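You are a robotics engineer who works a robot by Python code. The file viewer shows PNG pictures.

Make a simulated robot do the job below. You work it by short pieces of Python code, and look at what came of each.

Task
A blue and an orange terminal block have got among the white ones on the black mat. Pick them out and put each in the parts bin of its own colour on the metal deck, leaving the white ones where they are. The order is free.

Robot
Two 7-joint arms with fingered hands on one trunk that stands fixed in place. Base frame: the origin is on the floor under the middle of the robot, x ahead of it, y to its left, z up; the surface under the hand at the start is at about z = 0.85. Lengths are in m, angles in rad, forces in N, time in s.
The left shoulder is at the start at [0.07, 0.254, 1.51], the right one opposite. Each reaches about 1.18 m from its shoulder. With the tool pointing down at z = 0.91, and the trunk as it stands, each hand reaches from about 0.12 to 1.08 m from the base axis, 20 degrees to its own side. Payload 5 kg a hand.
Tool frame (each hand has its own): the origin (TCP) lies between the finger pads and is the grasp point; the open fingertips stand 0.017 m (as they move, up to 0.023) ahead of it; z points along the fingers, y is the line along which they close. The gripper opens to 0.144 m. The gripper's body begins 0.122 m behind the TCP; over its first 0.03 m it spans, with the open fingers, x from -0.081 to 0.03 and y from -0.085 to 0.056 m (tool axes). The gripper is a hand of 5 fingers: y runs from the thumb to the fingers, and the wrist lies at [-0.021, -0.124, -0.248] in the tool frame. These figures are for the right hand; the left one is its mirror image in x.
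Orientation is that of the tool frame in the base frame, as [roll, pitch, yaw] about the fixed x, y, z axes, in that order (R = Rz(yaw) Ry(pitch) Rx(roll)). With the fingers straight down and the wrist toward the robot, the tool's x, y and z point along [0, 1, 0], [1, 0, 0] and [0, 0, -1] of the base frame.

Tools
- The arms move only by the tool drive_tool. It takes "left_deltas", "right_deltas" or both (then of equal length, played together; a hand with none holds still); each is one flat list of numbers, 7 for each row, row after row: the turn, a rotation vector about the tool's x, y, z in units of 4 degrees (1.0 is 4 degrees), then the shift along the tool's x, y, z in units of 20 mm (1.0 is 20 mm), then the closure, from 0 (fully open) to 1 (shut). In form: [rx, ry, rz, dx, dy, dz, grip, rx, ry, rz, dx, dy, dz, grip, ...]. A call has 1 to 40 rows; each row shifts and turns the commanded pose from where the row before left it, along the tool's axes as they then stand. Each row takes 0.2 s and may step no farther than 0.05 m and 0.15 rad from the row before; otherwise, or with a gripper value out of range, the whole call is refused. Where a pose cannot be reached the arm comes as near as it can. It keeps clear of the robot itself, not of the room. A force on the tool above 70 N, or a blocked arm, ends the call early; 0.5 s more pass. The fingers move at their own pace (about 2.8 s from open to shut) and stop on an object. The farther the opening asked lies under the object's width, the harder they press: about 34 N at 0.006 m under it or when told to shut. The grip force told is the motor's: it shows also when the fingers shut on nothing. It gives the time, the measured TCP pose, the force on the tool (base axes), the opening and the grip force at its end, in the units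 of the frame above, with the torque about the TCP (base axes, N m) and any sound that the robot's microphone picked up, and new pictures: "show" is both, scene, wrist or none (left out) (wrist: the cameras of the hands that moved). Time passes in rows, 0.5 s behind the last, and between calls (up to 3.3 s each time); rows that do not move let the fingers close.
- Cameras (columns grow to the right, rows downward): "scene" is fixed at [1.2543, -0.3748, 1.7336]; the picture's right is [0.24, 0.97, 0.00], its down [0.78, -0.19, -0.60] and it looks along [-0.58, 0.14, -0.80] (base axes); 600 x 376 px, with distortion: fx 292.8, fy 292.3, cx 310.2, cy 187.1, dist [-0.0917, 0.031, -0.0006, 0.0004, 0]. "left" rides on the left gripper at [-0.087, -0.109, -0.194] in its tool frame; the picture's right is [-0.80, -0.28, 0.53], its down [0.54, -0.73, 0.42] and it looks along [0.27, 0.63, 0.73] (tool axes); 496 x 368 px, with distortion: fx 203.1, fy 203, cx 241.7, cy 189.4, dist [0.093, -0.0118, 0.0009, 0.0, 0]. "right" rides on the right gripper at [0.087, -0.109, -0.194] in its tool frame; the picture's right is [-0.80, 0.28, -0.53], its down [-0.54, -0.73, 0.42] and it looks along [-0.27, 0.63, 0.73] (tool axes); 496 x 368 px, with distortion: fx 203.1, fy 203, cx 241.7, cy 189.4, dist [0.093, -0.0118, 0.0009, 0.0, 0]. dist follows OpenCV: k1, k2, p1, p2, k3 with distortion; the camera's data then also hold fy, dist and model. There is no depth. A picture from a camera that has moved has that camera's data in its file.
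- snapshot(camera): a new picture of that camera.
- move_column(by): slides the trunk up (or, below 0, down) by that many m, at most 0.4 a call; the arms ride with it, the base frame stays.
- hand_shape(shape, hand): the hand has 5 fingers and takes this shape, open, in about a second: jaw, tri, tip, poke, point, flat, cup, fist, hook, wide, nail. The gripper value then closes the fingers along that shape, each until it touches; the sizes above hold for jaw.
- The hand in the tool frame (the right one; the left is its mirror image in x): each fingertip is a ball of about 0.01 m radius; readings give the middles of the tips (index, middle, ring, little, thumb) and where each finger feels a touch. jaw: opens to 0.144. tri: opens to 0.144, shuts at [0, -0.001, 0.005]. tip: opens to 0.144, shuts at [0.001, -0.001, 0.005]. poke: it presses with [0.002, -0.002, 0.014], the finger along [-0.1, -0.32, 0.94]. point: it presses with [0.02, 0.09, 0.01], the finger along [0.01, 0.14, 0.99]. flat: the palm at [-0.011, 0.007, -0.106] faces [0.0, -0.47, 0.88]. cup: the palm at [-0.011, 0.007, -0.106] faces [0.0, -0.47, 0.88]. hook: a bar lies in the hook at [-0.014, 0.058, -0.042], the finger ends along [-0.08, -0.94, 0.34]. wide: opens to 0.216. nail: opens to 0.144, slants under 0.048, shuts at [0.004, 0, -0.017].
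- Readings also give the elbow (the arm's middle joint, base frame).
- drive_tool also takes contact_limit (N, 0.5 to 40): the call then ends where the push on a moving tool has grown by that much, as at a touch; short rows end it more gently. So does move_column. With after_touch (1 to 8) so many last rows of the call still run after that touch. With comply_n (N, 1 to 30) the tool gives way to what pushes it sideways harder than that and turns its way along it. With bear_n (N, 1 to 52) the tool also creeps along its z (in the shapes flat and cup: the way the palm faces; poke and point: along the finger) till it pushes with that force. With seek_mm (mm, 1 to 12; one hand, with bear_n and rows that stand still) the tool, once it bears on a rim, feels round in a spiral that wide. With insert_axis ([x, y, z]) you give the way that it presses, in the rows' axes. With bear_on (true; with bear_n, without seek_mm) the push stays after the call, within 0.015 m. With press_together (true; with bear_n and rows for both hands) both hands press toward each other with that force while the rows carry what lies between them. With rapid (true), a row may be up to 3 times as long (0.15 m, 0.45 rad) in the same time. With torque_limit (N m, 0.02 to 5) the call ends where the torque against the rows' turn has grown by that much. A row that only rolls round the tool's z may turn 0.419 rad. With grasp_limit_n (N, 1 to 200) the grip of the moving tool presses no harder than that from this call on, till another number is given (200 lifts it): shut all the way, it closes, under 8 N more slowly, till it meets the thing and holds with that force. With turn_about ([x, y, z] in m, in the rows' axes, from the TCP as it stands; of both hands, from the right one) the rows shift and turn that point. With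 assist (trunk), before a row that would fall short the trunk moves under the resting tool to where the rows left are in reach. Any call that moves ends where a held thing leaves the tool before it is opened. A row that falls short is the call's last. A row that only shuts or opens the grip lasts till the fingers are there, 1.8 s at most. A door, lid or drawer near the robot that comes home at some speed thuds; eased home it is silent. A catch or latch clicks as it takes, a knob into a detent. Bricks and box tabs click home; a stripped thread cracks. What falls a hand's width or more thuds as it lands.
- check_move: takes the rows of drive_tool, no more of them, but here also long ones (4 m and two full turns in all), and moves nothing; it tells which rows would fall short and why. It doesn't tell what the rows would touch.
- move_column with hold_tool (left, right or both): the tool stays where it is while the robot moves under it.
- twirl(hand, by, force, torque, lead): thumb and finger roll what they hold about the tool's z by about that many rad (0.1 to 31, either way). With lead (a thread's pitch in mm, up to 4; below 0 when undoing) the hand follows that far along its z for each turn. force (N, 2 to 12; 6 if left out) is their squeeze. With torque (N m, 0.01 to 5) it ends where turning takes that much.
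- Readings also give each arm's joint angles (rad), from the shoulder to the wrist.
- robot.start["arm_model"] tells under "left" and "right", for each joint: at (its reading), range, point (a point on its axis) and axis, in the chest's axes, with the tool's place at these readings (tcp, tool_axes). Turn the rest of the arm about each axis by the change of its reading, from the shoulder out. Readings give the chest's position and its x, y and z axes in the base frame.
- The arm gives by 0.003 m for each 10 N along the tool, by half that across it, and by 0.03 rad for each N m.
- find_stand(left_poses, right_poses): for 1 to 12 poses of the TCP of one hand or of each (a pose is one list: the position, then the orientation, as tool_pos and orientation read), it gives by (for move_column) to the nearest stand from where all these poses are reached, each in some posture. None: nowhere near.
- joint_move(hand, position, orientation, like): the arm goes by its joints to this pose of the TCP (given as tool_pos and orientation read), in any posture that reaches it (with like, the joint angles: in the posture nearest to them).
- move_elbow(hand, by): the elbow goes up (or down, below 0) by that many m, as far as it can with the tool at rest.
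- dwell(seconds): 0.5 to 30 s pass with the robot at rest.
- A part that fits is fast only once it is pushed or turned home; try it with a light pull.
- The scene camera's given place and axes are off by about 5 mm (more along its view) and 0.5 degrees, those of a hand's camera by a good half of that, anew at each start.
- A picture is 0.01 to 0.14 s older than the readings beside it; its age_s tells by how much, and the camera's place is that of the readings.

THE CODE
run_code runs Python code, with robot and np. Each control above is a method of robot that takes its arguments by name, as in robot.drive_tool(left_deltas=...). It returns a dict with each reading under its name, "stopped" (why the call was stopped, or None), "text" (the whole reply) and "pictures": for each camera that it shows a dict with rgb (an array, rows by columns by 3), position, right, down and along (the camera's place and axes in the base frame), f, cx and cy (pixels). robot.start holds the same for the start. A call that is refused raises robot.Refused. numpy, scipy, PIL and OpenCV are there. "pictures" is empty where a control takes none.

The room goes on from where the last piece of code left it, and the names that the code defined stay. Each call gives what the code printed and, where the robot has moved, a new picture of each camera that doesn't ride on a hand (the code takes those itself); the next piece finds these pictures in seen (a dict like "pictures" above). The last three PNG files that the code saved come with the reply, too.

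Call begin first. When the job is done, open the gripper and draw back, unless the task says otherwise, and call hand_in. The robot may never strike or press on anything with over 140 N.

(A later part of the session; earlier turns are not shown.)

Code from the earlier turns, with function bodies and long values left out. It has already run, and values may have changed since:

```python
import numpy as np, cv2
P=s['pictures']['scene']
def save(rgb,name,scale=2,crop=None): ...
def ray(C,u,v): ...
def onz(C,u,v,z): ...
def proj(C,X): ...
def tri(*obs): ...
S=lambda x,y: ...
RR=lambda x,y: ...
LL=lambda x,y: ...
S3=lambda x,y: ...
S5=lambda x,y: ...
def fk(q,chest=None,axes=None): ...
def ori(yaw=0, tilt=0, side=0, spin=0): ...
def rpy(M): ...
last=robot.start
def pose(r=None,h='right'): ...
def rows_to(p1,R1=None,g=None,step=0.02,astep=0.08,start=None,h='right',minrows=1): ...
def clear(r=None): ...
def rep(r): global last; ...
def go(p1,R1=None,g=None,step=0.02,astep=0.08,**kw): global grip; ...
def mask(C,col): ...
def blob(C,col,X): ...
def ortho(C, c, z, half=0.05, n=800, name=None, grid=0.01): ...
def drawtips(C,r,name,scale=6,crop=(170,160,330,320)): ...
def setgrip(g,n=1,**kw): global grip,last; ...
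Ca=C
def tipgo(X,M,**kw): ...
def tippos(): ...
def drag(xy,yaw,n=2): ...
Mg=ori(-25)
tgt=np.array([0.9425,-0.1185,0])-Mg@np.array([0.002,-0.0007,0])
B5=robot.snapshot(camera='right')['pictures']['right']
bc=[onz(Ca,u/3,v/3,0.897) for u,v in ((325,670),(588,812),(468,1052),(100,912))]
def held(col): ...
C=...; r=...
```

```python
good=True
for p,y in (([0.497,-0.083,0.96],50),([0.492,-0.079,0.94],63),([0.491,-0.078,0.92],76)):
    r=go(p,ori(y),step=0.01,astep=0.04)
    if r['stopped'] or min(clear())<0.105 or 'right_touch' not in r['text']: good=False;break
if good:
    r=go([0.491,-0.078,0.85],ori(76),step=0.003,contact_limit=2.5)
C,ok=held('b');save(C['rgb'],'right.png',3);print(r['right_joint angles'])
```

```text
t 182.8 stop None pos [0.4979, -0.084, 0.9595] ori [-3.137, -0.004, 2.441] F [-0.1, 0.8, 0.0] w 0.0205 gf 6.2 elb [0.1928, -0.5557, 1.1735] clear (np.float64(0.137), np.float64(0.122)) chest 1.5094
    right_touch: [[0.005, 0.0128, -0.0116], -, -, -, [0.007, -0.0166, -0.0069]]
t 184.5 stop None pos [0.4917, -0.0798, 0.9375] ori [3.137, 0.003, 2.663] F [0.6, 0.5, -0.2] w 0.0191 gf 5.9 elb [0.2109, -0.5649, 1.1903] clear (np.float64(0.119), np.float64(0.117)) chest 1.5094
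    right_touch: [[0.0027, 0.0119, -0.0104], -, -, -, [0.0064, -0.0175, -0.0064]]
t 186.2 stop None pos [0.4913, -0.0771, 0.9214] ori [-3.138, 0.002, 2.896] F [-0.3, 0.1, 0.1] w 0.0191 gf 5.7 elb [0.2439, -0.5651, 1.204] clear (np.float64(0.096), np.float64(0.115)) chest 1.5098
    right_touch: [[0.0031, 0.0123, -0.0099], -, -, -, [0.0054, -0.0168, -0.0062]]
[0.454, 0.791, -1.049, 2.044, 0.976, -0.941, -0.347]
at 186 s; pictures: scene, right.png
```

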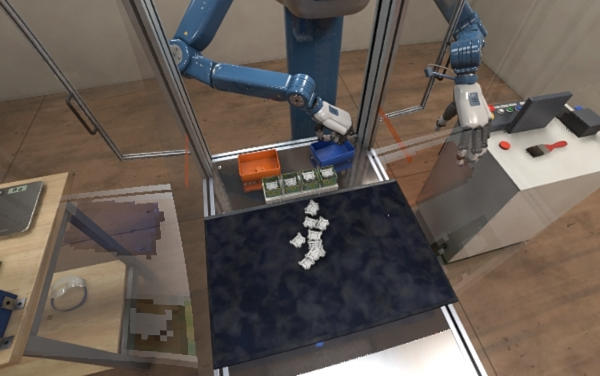

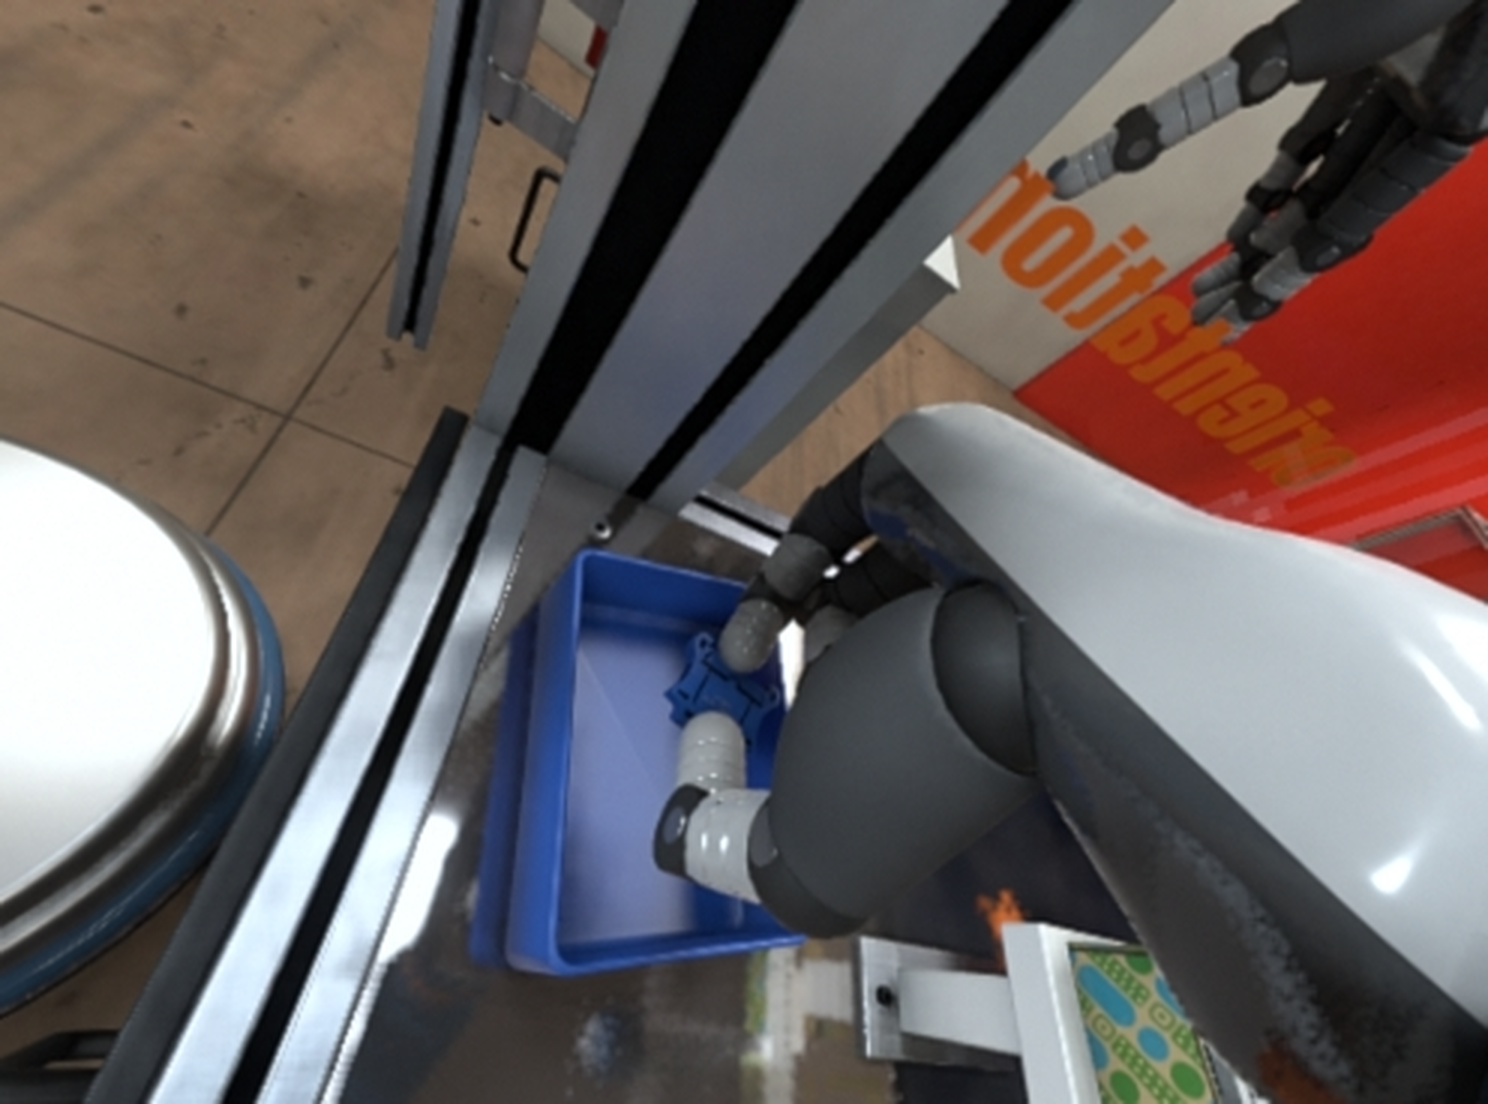

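```python
r=rep(robot.move_elbow(hand='right',by=-0.04))
if min(clear())>0.1 and 'right_touch' in r['text']:
    r=go([0.491,-0.078,0.85],ori(76),step=0.003,contact_limit=2.5)
C,ok=held('b');save(C['rgb'],'right.png',3);print(r['right_joint angles'])
```

```text
t 187.1 stop None pos [0.4908, -0.0768, 0.921] ori [3.141, -0.003, 2.907] F [-0.3, -0.6, 0.5] w 0.0191 gf 5.9 elb [0.2096, -0.5436, 1.17] clear (np.float64(0.127), np.float64(0.116)) chest 1.5098
    right_touch: [[0.0037, 0.0113, -0.01], -, -, -, [0.0067, -0.0174, -0.0055]]
t 192.2 stop stopped in row 23 (right hand): the force on the tool changed by as much as was asked; the commanded pose now lies on the row's line, as far along as the tool got pos [0.4915, -0.0779, 0.8594] ori [3.14, 0.004, 2.898] F [-0.6, 0.0, 0.9] w 0.0194 gf 6.2 elb [0.1973, -0.5315, 1.155] clear (np.float64(0.14), np.float64(0.118)) chest 1.5097
    right_touch: [[0.005, 0.0132, -0.011], -, [-0.0439, 0.0262, -0.0394], -, [0.0081, -0.0151, -0.0066]]
[0.286, 0.695, -0.913, 1.923, 0.939, -0.944, -0.517]
at 192 s; pictures: scene, right.png
```

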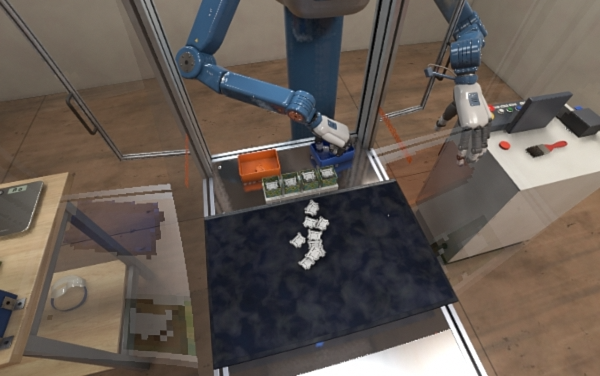

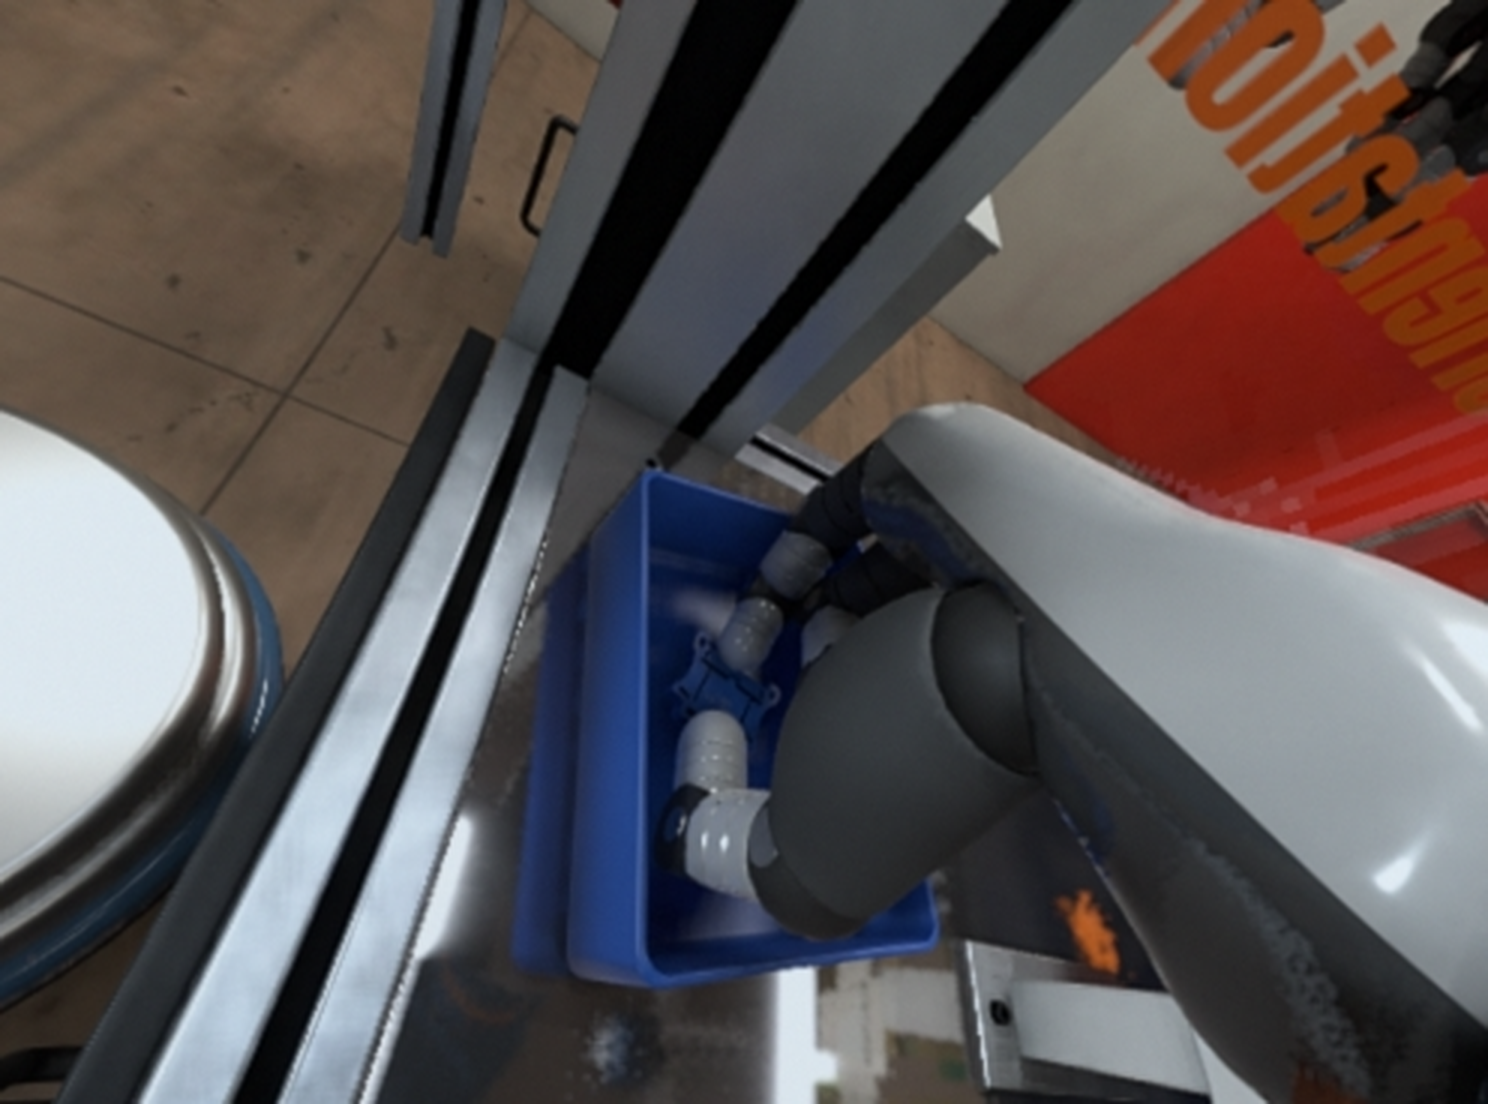

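```python
r=go([0.487,-0.079,0.863],ori(76),step=0.002)
r=setgrip(0.78,4)
r=go([0.487,-0.079,0.91],ori(76),step=0.005,contact_limit=4)
r=go([0.495,-0.09,0.96],ori(55),step=0.01,astep=0.05)
r=go([0.51,-0.12,1.0],ori(25),step=0.01,astep=0.06)
C=robot.snapshot(camera='right')['pictures']['right'];save(C['rgb'],'right.png',3)
```

```text
t 193.2 stop None pos [0.4862, -0.0783, 0.8631] ori [-3.141, 0.002, 2.898] F [-0.3, -0.3, 0.1] w 0.0194 gf 6.5 elb [0.1942, -0.5323, 1.1543] clear (np.float64(0.141), np.float64(0.119)) chest 1.5097
    right_touch: [[0.0043, 0.0132, -0.0105], -, -, -, [0.0084, -0.0163, -0.0068]]
0.78 w 0.032 gf 0.1 gap 0.0346 [ 0.0029  0.027  -0.0144] [ 0.0026 -0.0275 -0.017 ] [-0.0121 -0.005  -0.0667] F [-0.1, 0.2, 0.2] pos [0.4862, -0.0783, 0.8631] None []
t 197.4 stop None pos [0.4884, -0.0777, 0.9105] ori [3.14, 0.002, 2.898] F [-0.4, 0.3, -0.4] w 0.032 gf 0.1 elb [0.2024, -0.5432, 1.17] clear (np.float64(0.129), np.float64(0.119)) chest 1.5097
t 199.5 stop None pos [0.4929, -0.0913, 0.9597] ori [-3.14, -0.006, 2.533] F [-0.9, -0.2, 0.4] w 0.032 gf 0.0 elb [0.1713, -0.5464, 1.1583] clear (np.float64(0.152), np.float64(0.131)) chest 1.5097
t 201.8 stop None pos [0.5114, -0.1193, 1.0005] ori [3.141, 0.002, 1.997] F [0.4, 0.6, 0.0] w 0.0319 gf 0.0 elb [0.1392, -0.509, 1.1231] clear (np.float64(0.2), np.float64(0.159)) chest 1.5097
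at 202 s; pictures: scene, right.png
```

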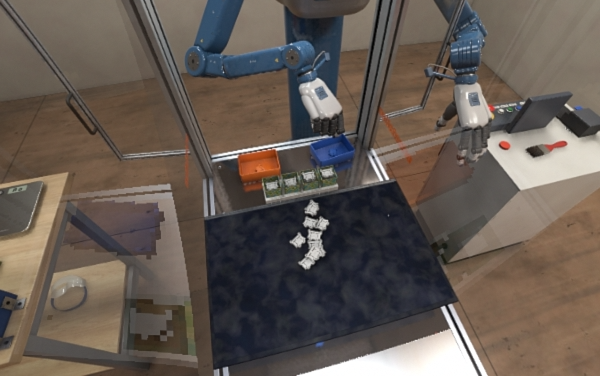

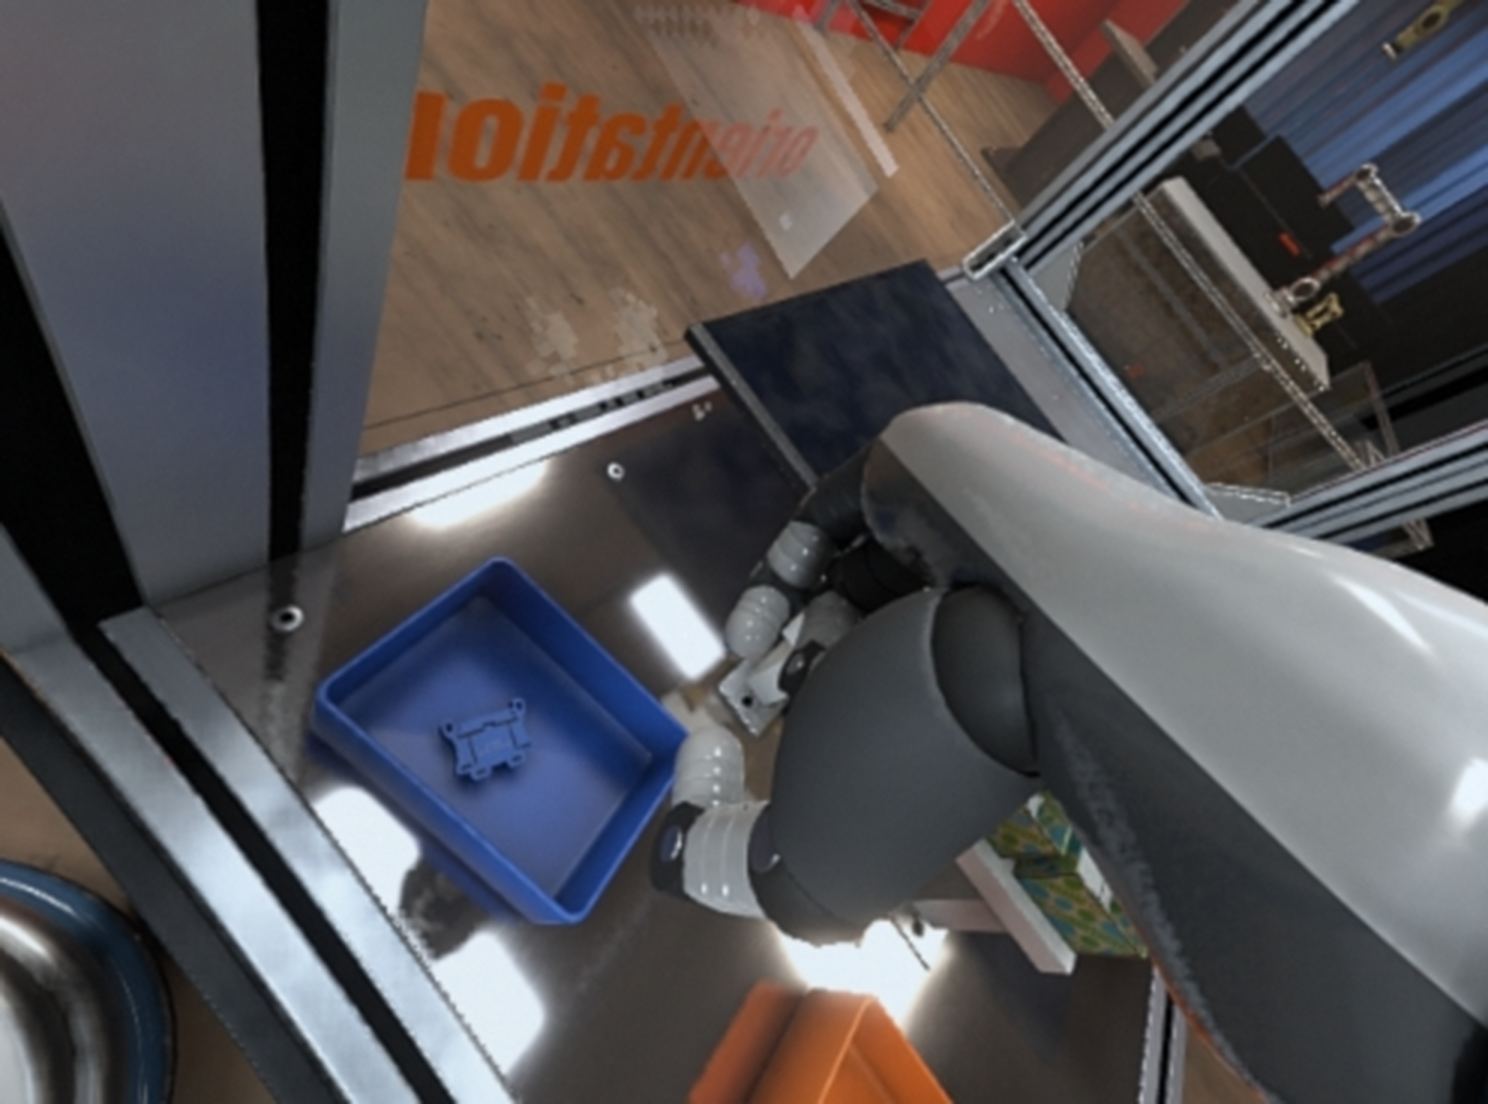

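```python
r=go([0.54,-0.24,1.08],ori(0),step=0.02,astep=0.07)
r=go([0.54,-0.34,1.16],ori(0),step=0.02)
r=setgrip(0.0,4,grasp_limit_n=200)
r=rep(robot.hand_shape(shape='jaw',hand='right'))
r=rep(robot.dwell(seconds=2))
C=robot.snapshot(camera='right')['pictures']['right'];save(C['rgb'],'right.png',3)
P5=robot.snapshot(camera='scene')['pictures']['scene']
save(np.hstack([P['rgb'][120:360,200:420],P5['rgb'][120:360,200:420]]),'cmp.png',4)
print('mirror of the blue start place in the scene picture',proj(P,[1.085,-0.302,2*0.86-0.945]),'spot seen at about (320,344)')
```

```text
t 204.0 stop None pos [0.5396, -0.2388, 1.0789] ori [-3.138, 0.0, 1.575] F [0.9, 0.2, -0.5] w 0.0319 gf 0.0 elb [0.1364, -0.5398, 1.1418] clear (np.float64(0.165), np.float64(0.279)) chest 1.5097
t 206.6 stop None pos [0.5401, -0.3412, 1.1618] ori [3.139, 0.002, 1.57] F [-0.3, -0.4, 0.3] w 0.0319 gf 0.0 elb [0.1172, -0.6092, 1.2075] clear (np.float64(0.113), np.float64(0.381)) chest 1.5103
0.0 w 0.131 gf 0.1 gap 0.1462 [0.0003 0.0826 0.0047] [-0.0002 -0.0836  0.0029] [-0.0121 -0.005  -0.0667] F [0.2, -0.9, 0.5] pos [0.5405, -0.3414, 1.1616] None []
t 213.4 stop None pos [0.5411, -0.3426, 1.1611] ori [3.139, 0.0, 1.572] F [1.0, 0.5, 0.3] w 0.1356 gf 0.0 elb [0.1172, -0.6092, 1.2075] clear (np.float64(0.113), np.float64(0.38)) chest 1.5103
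t 215.4 stop None pos [0.5409, -0.3426, 1.1613] ori [3.139, 0.002, 1.57] F [0.7, -0.4, -0.3] w 0.1369 gf 0.0 elb [0.1172, -0.6092, 1.2075] clear (np.float64(0.113), np.float64(0.381)) chest 1.5103
mirror of the blue start place in the scene picture [[320.17822138 326.07441308]] spot seen at about (320,344)
at 216 s; pictures: scene, right.png, cmp.png
```

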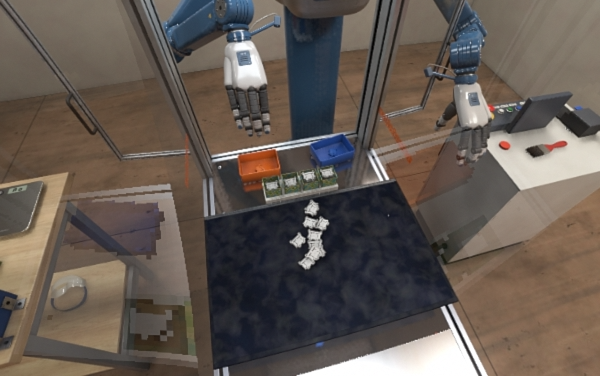

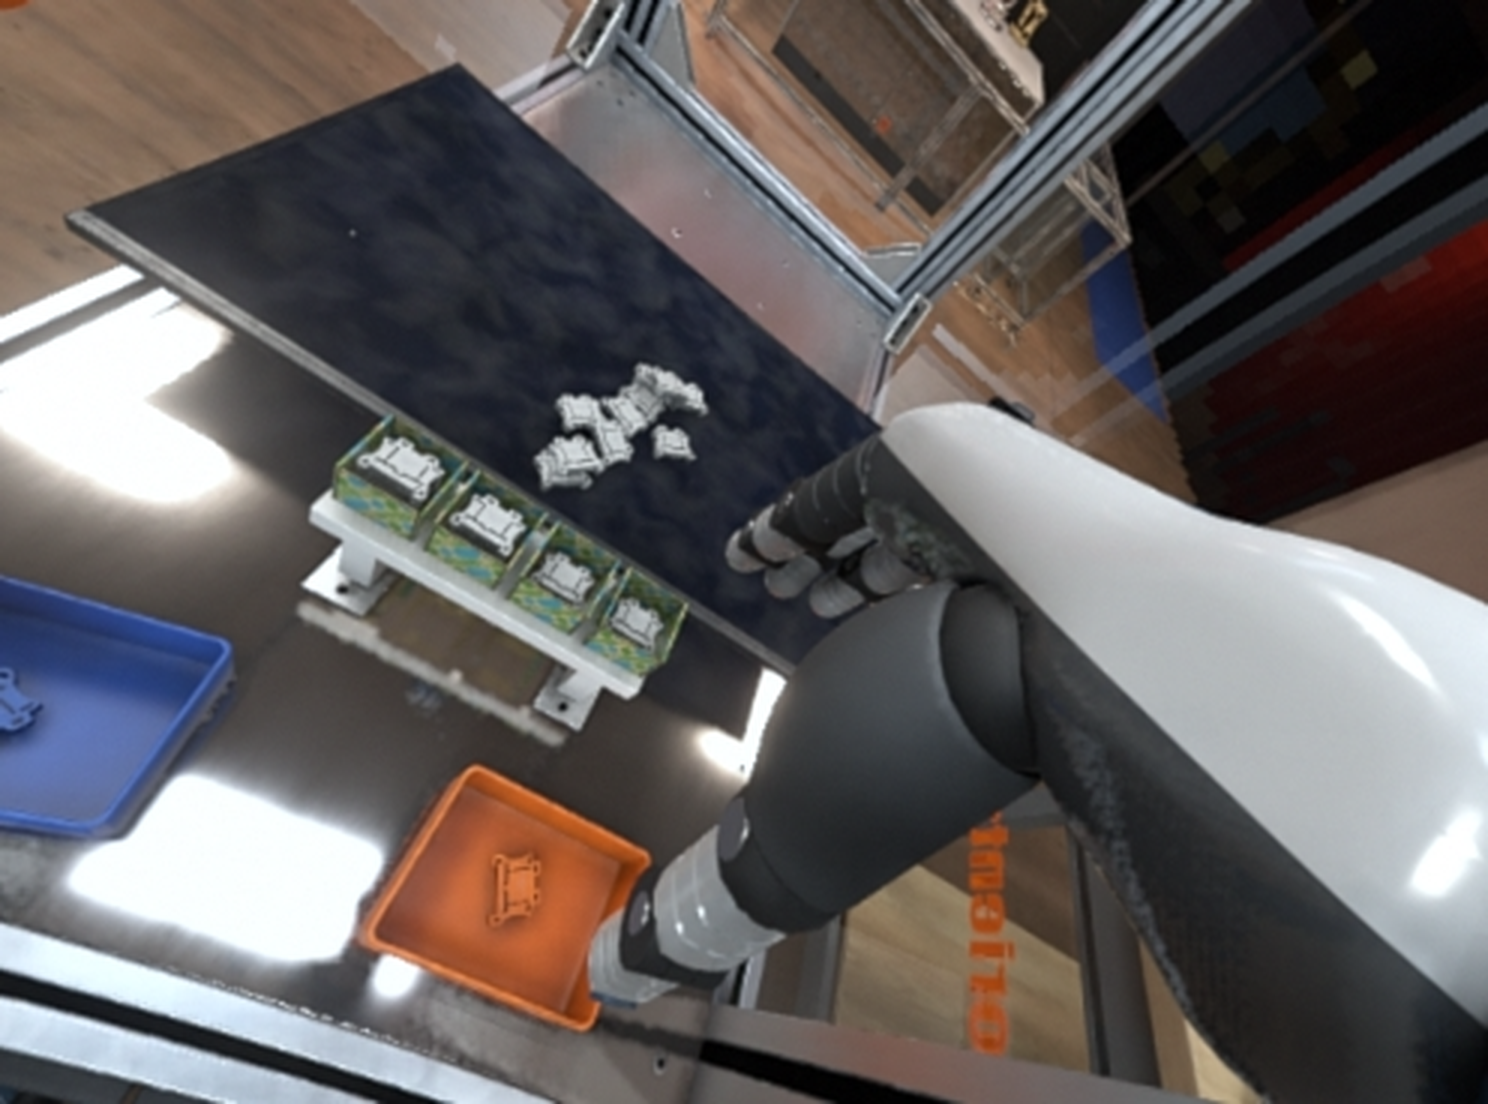

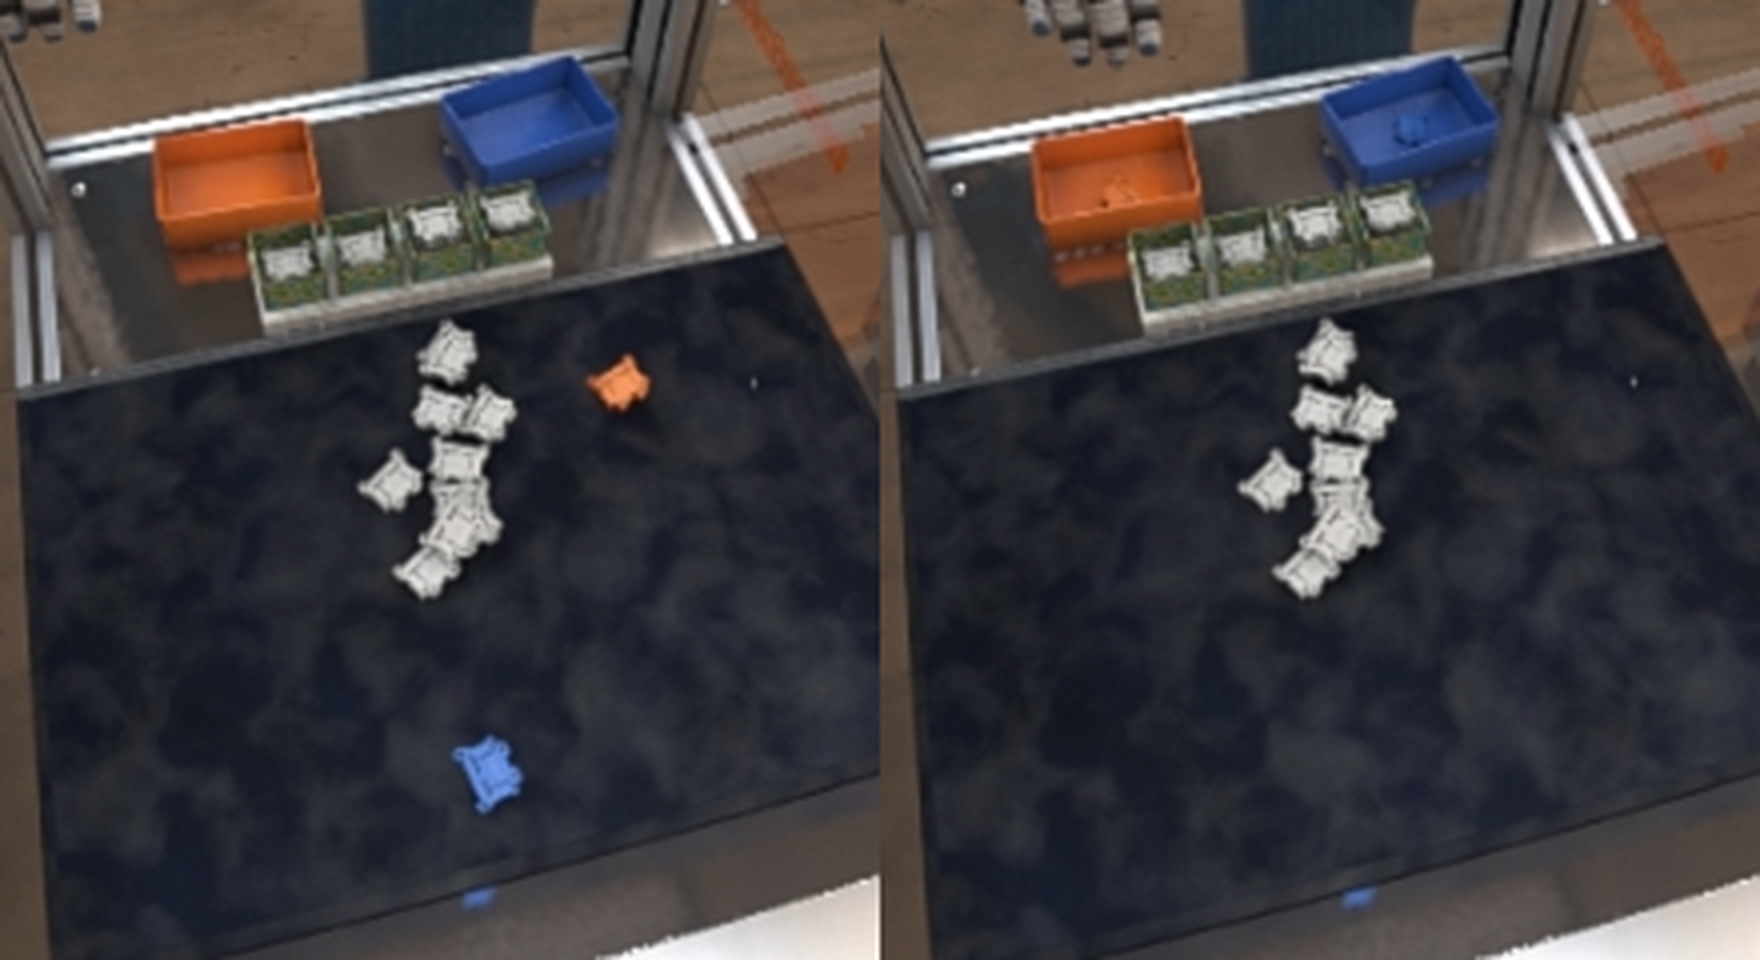

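Request:
hand_in()

```text
Handed in.
```

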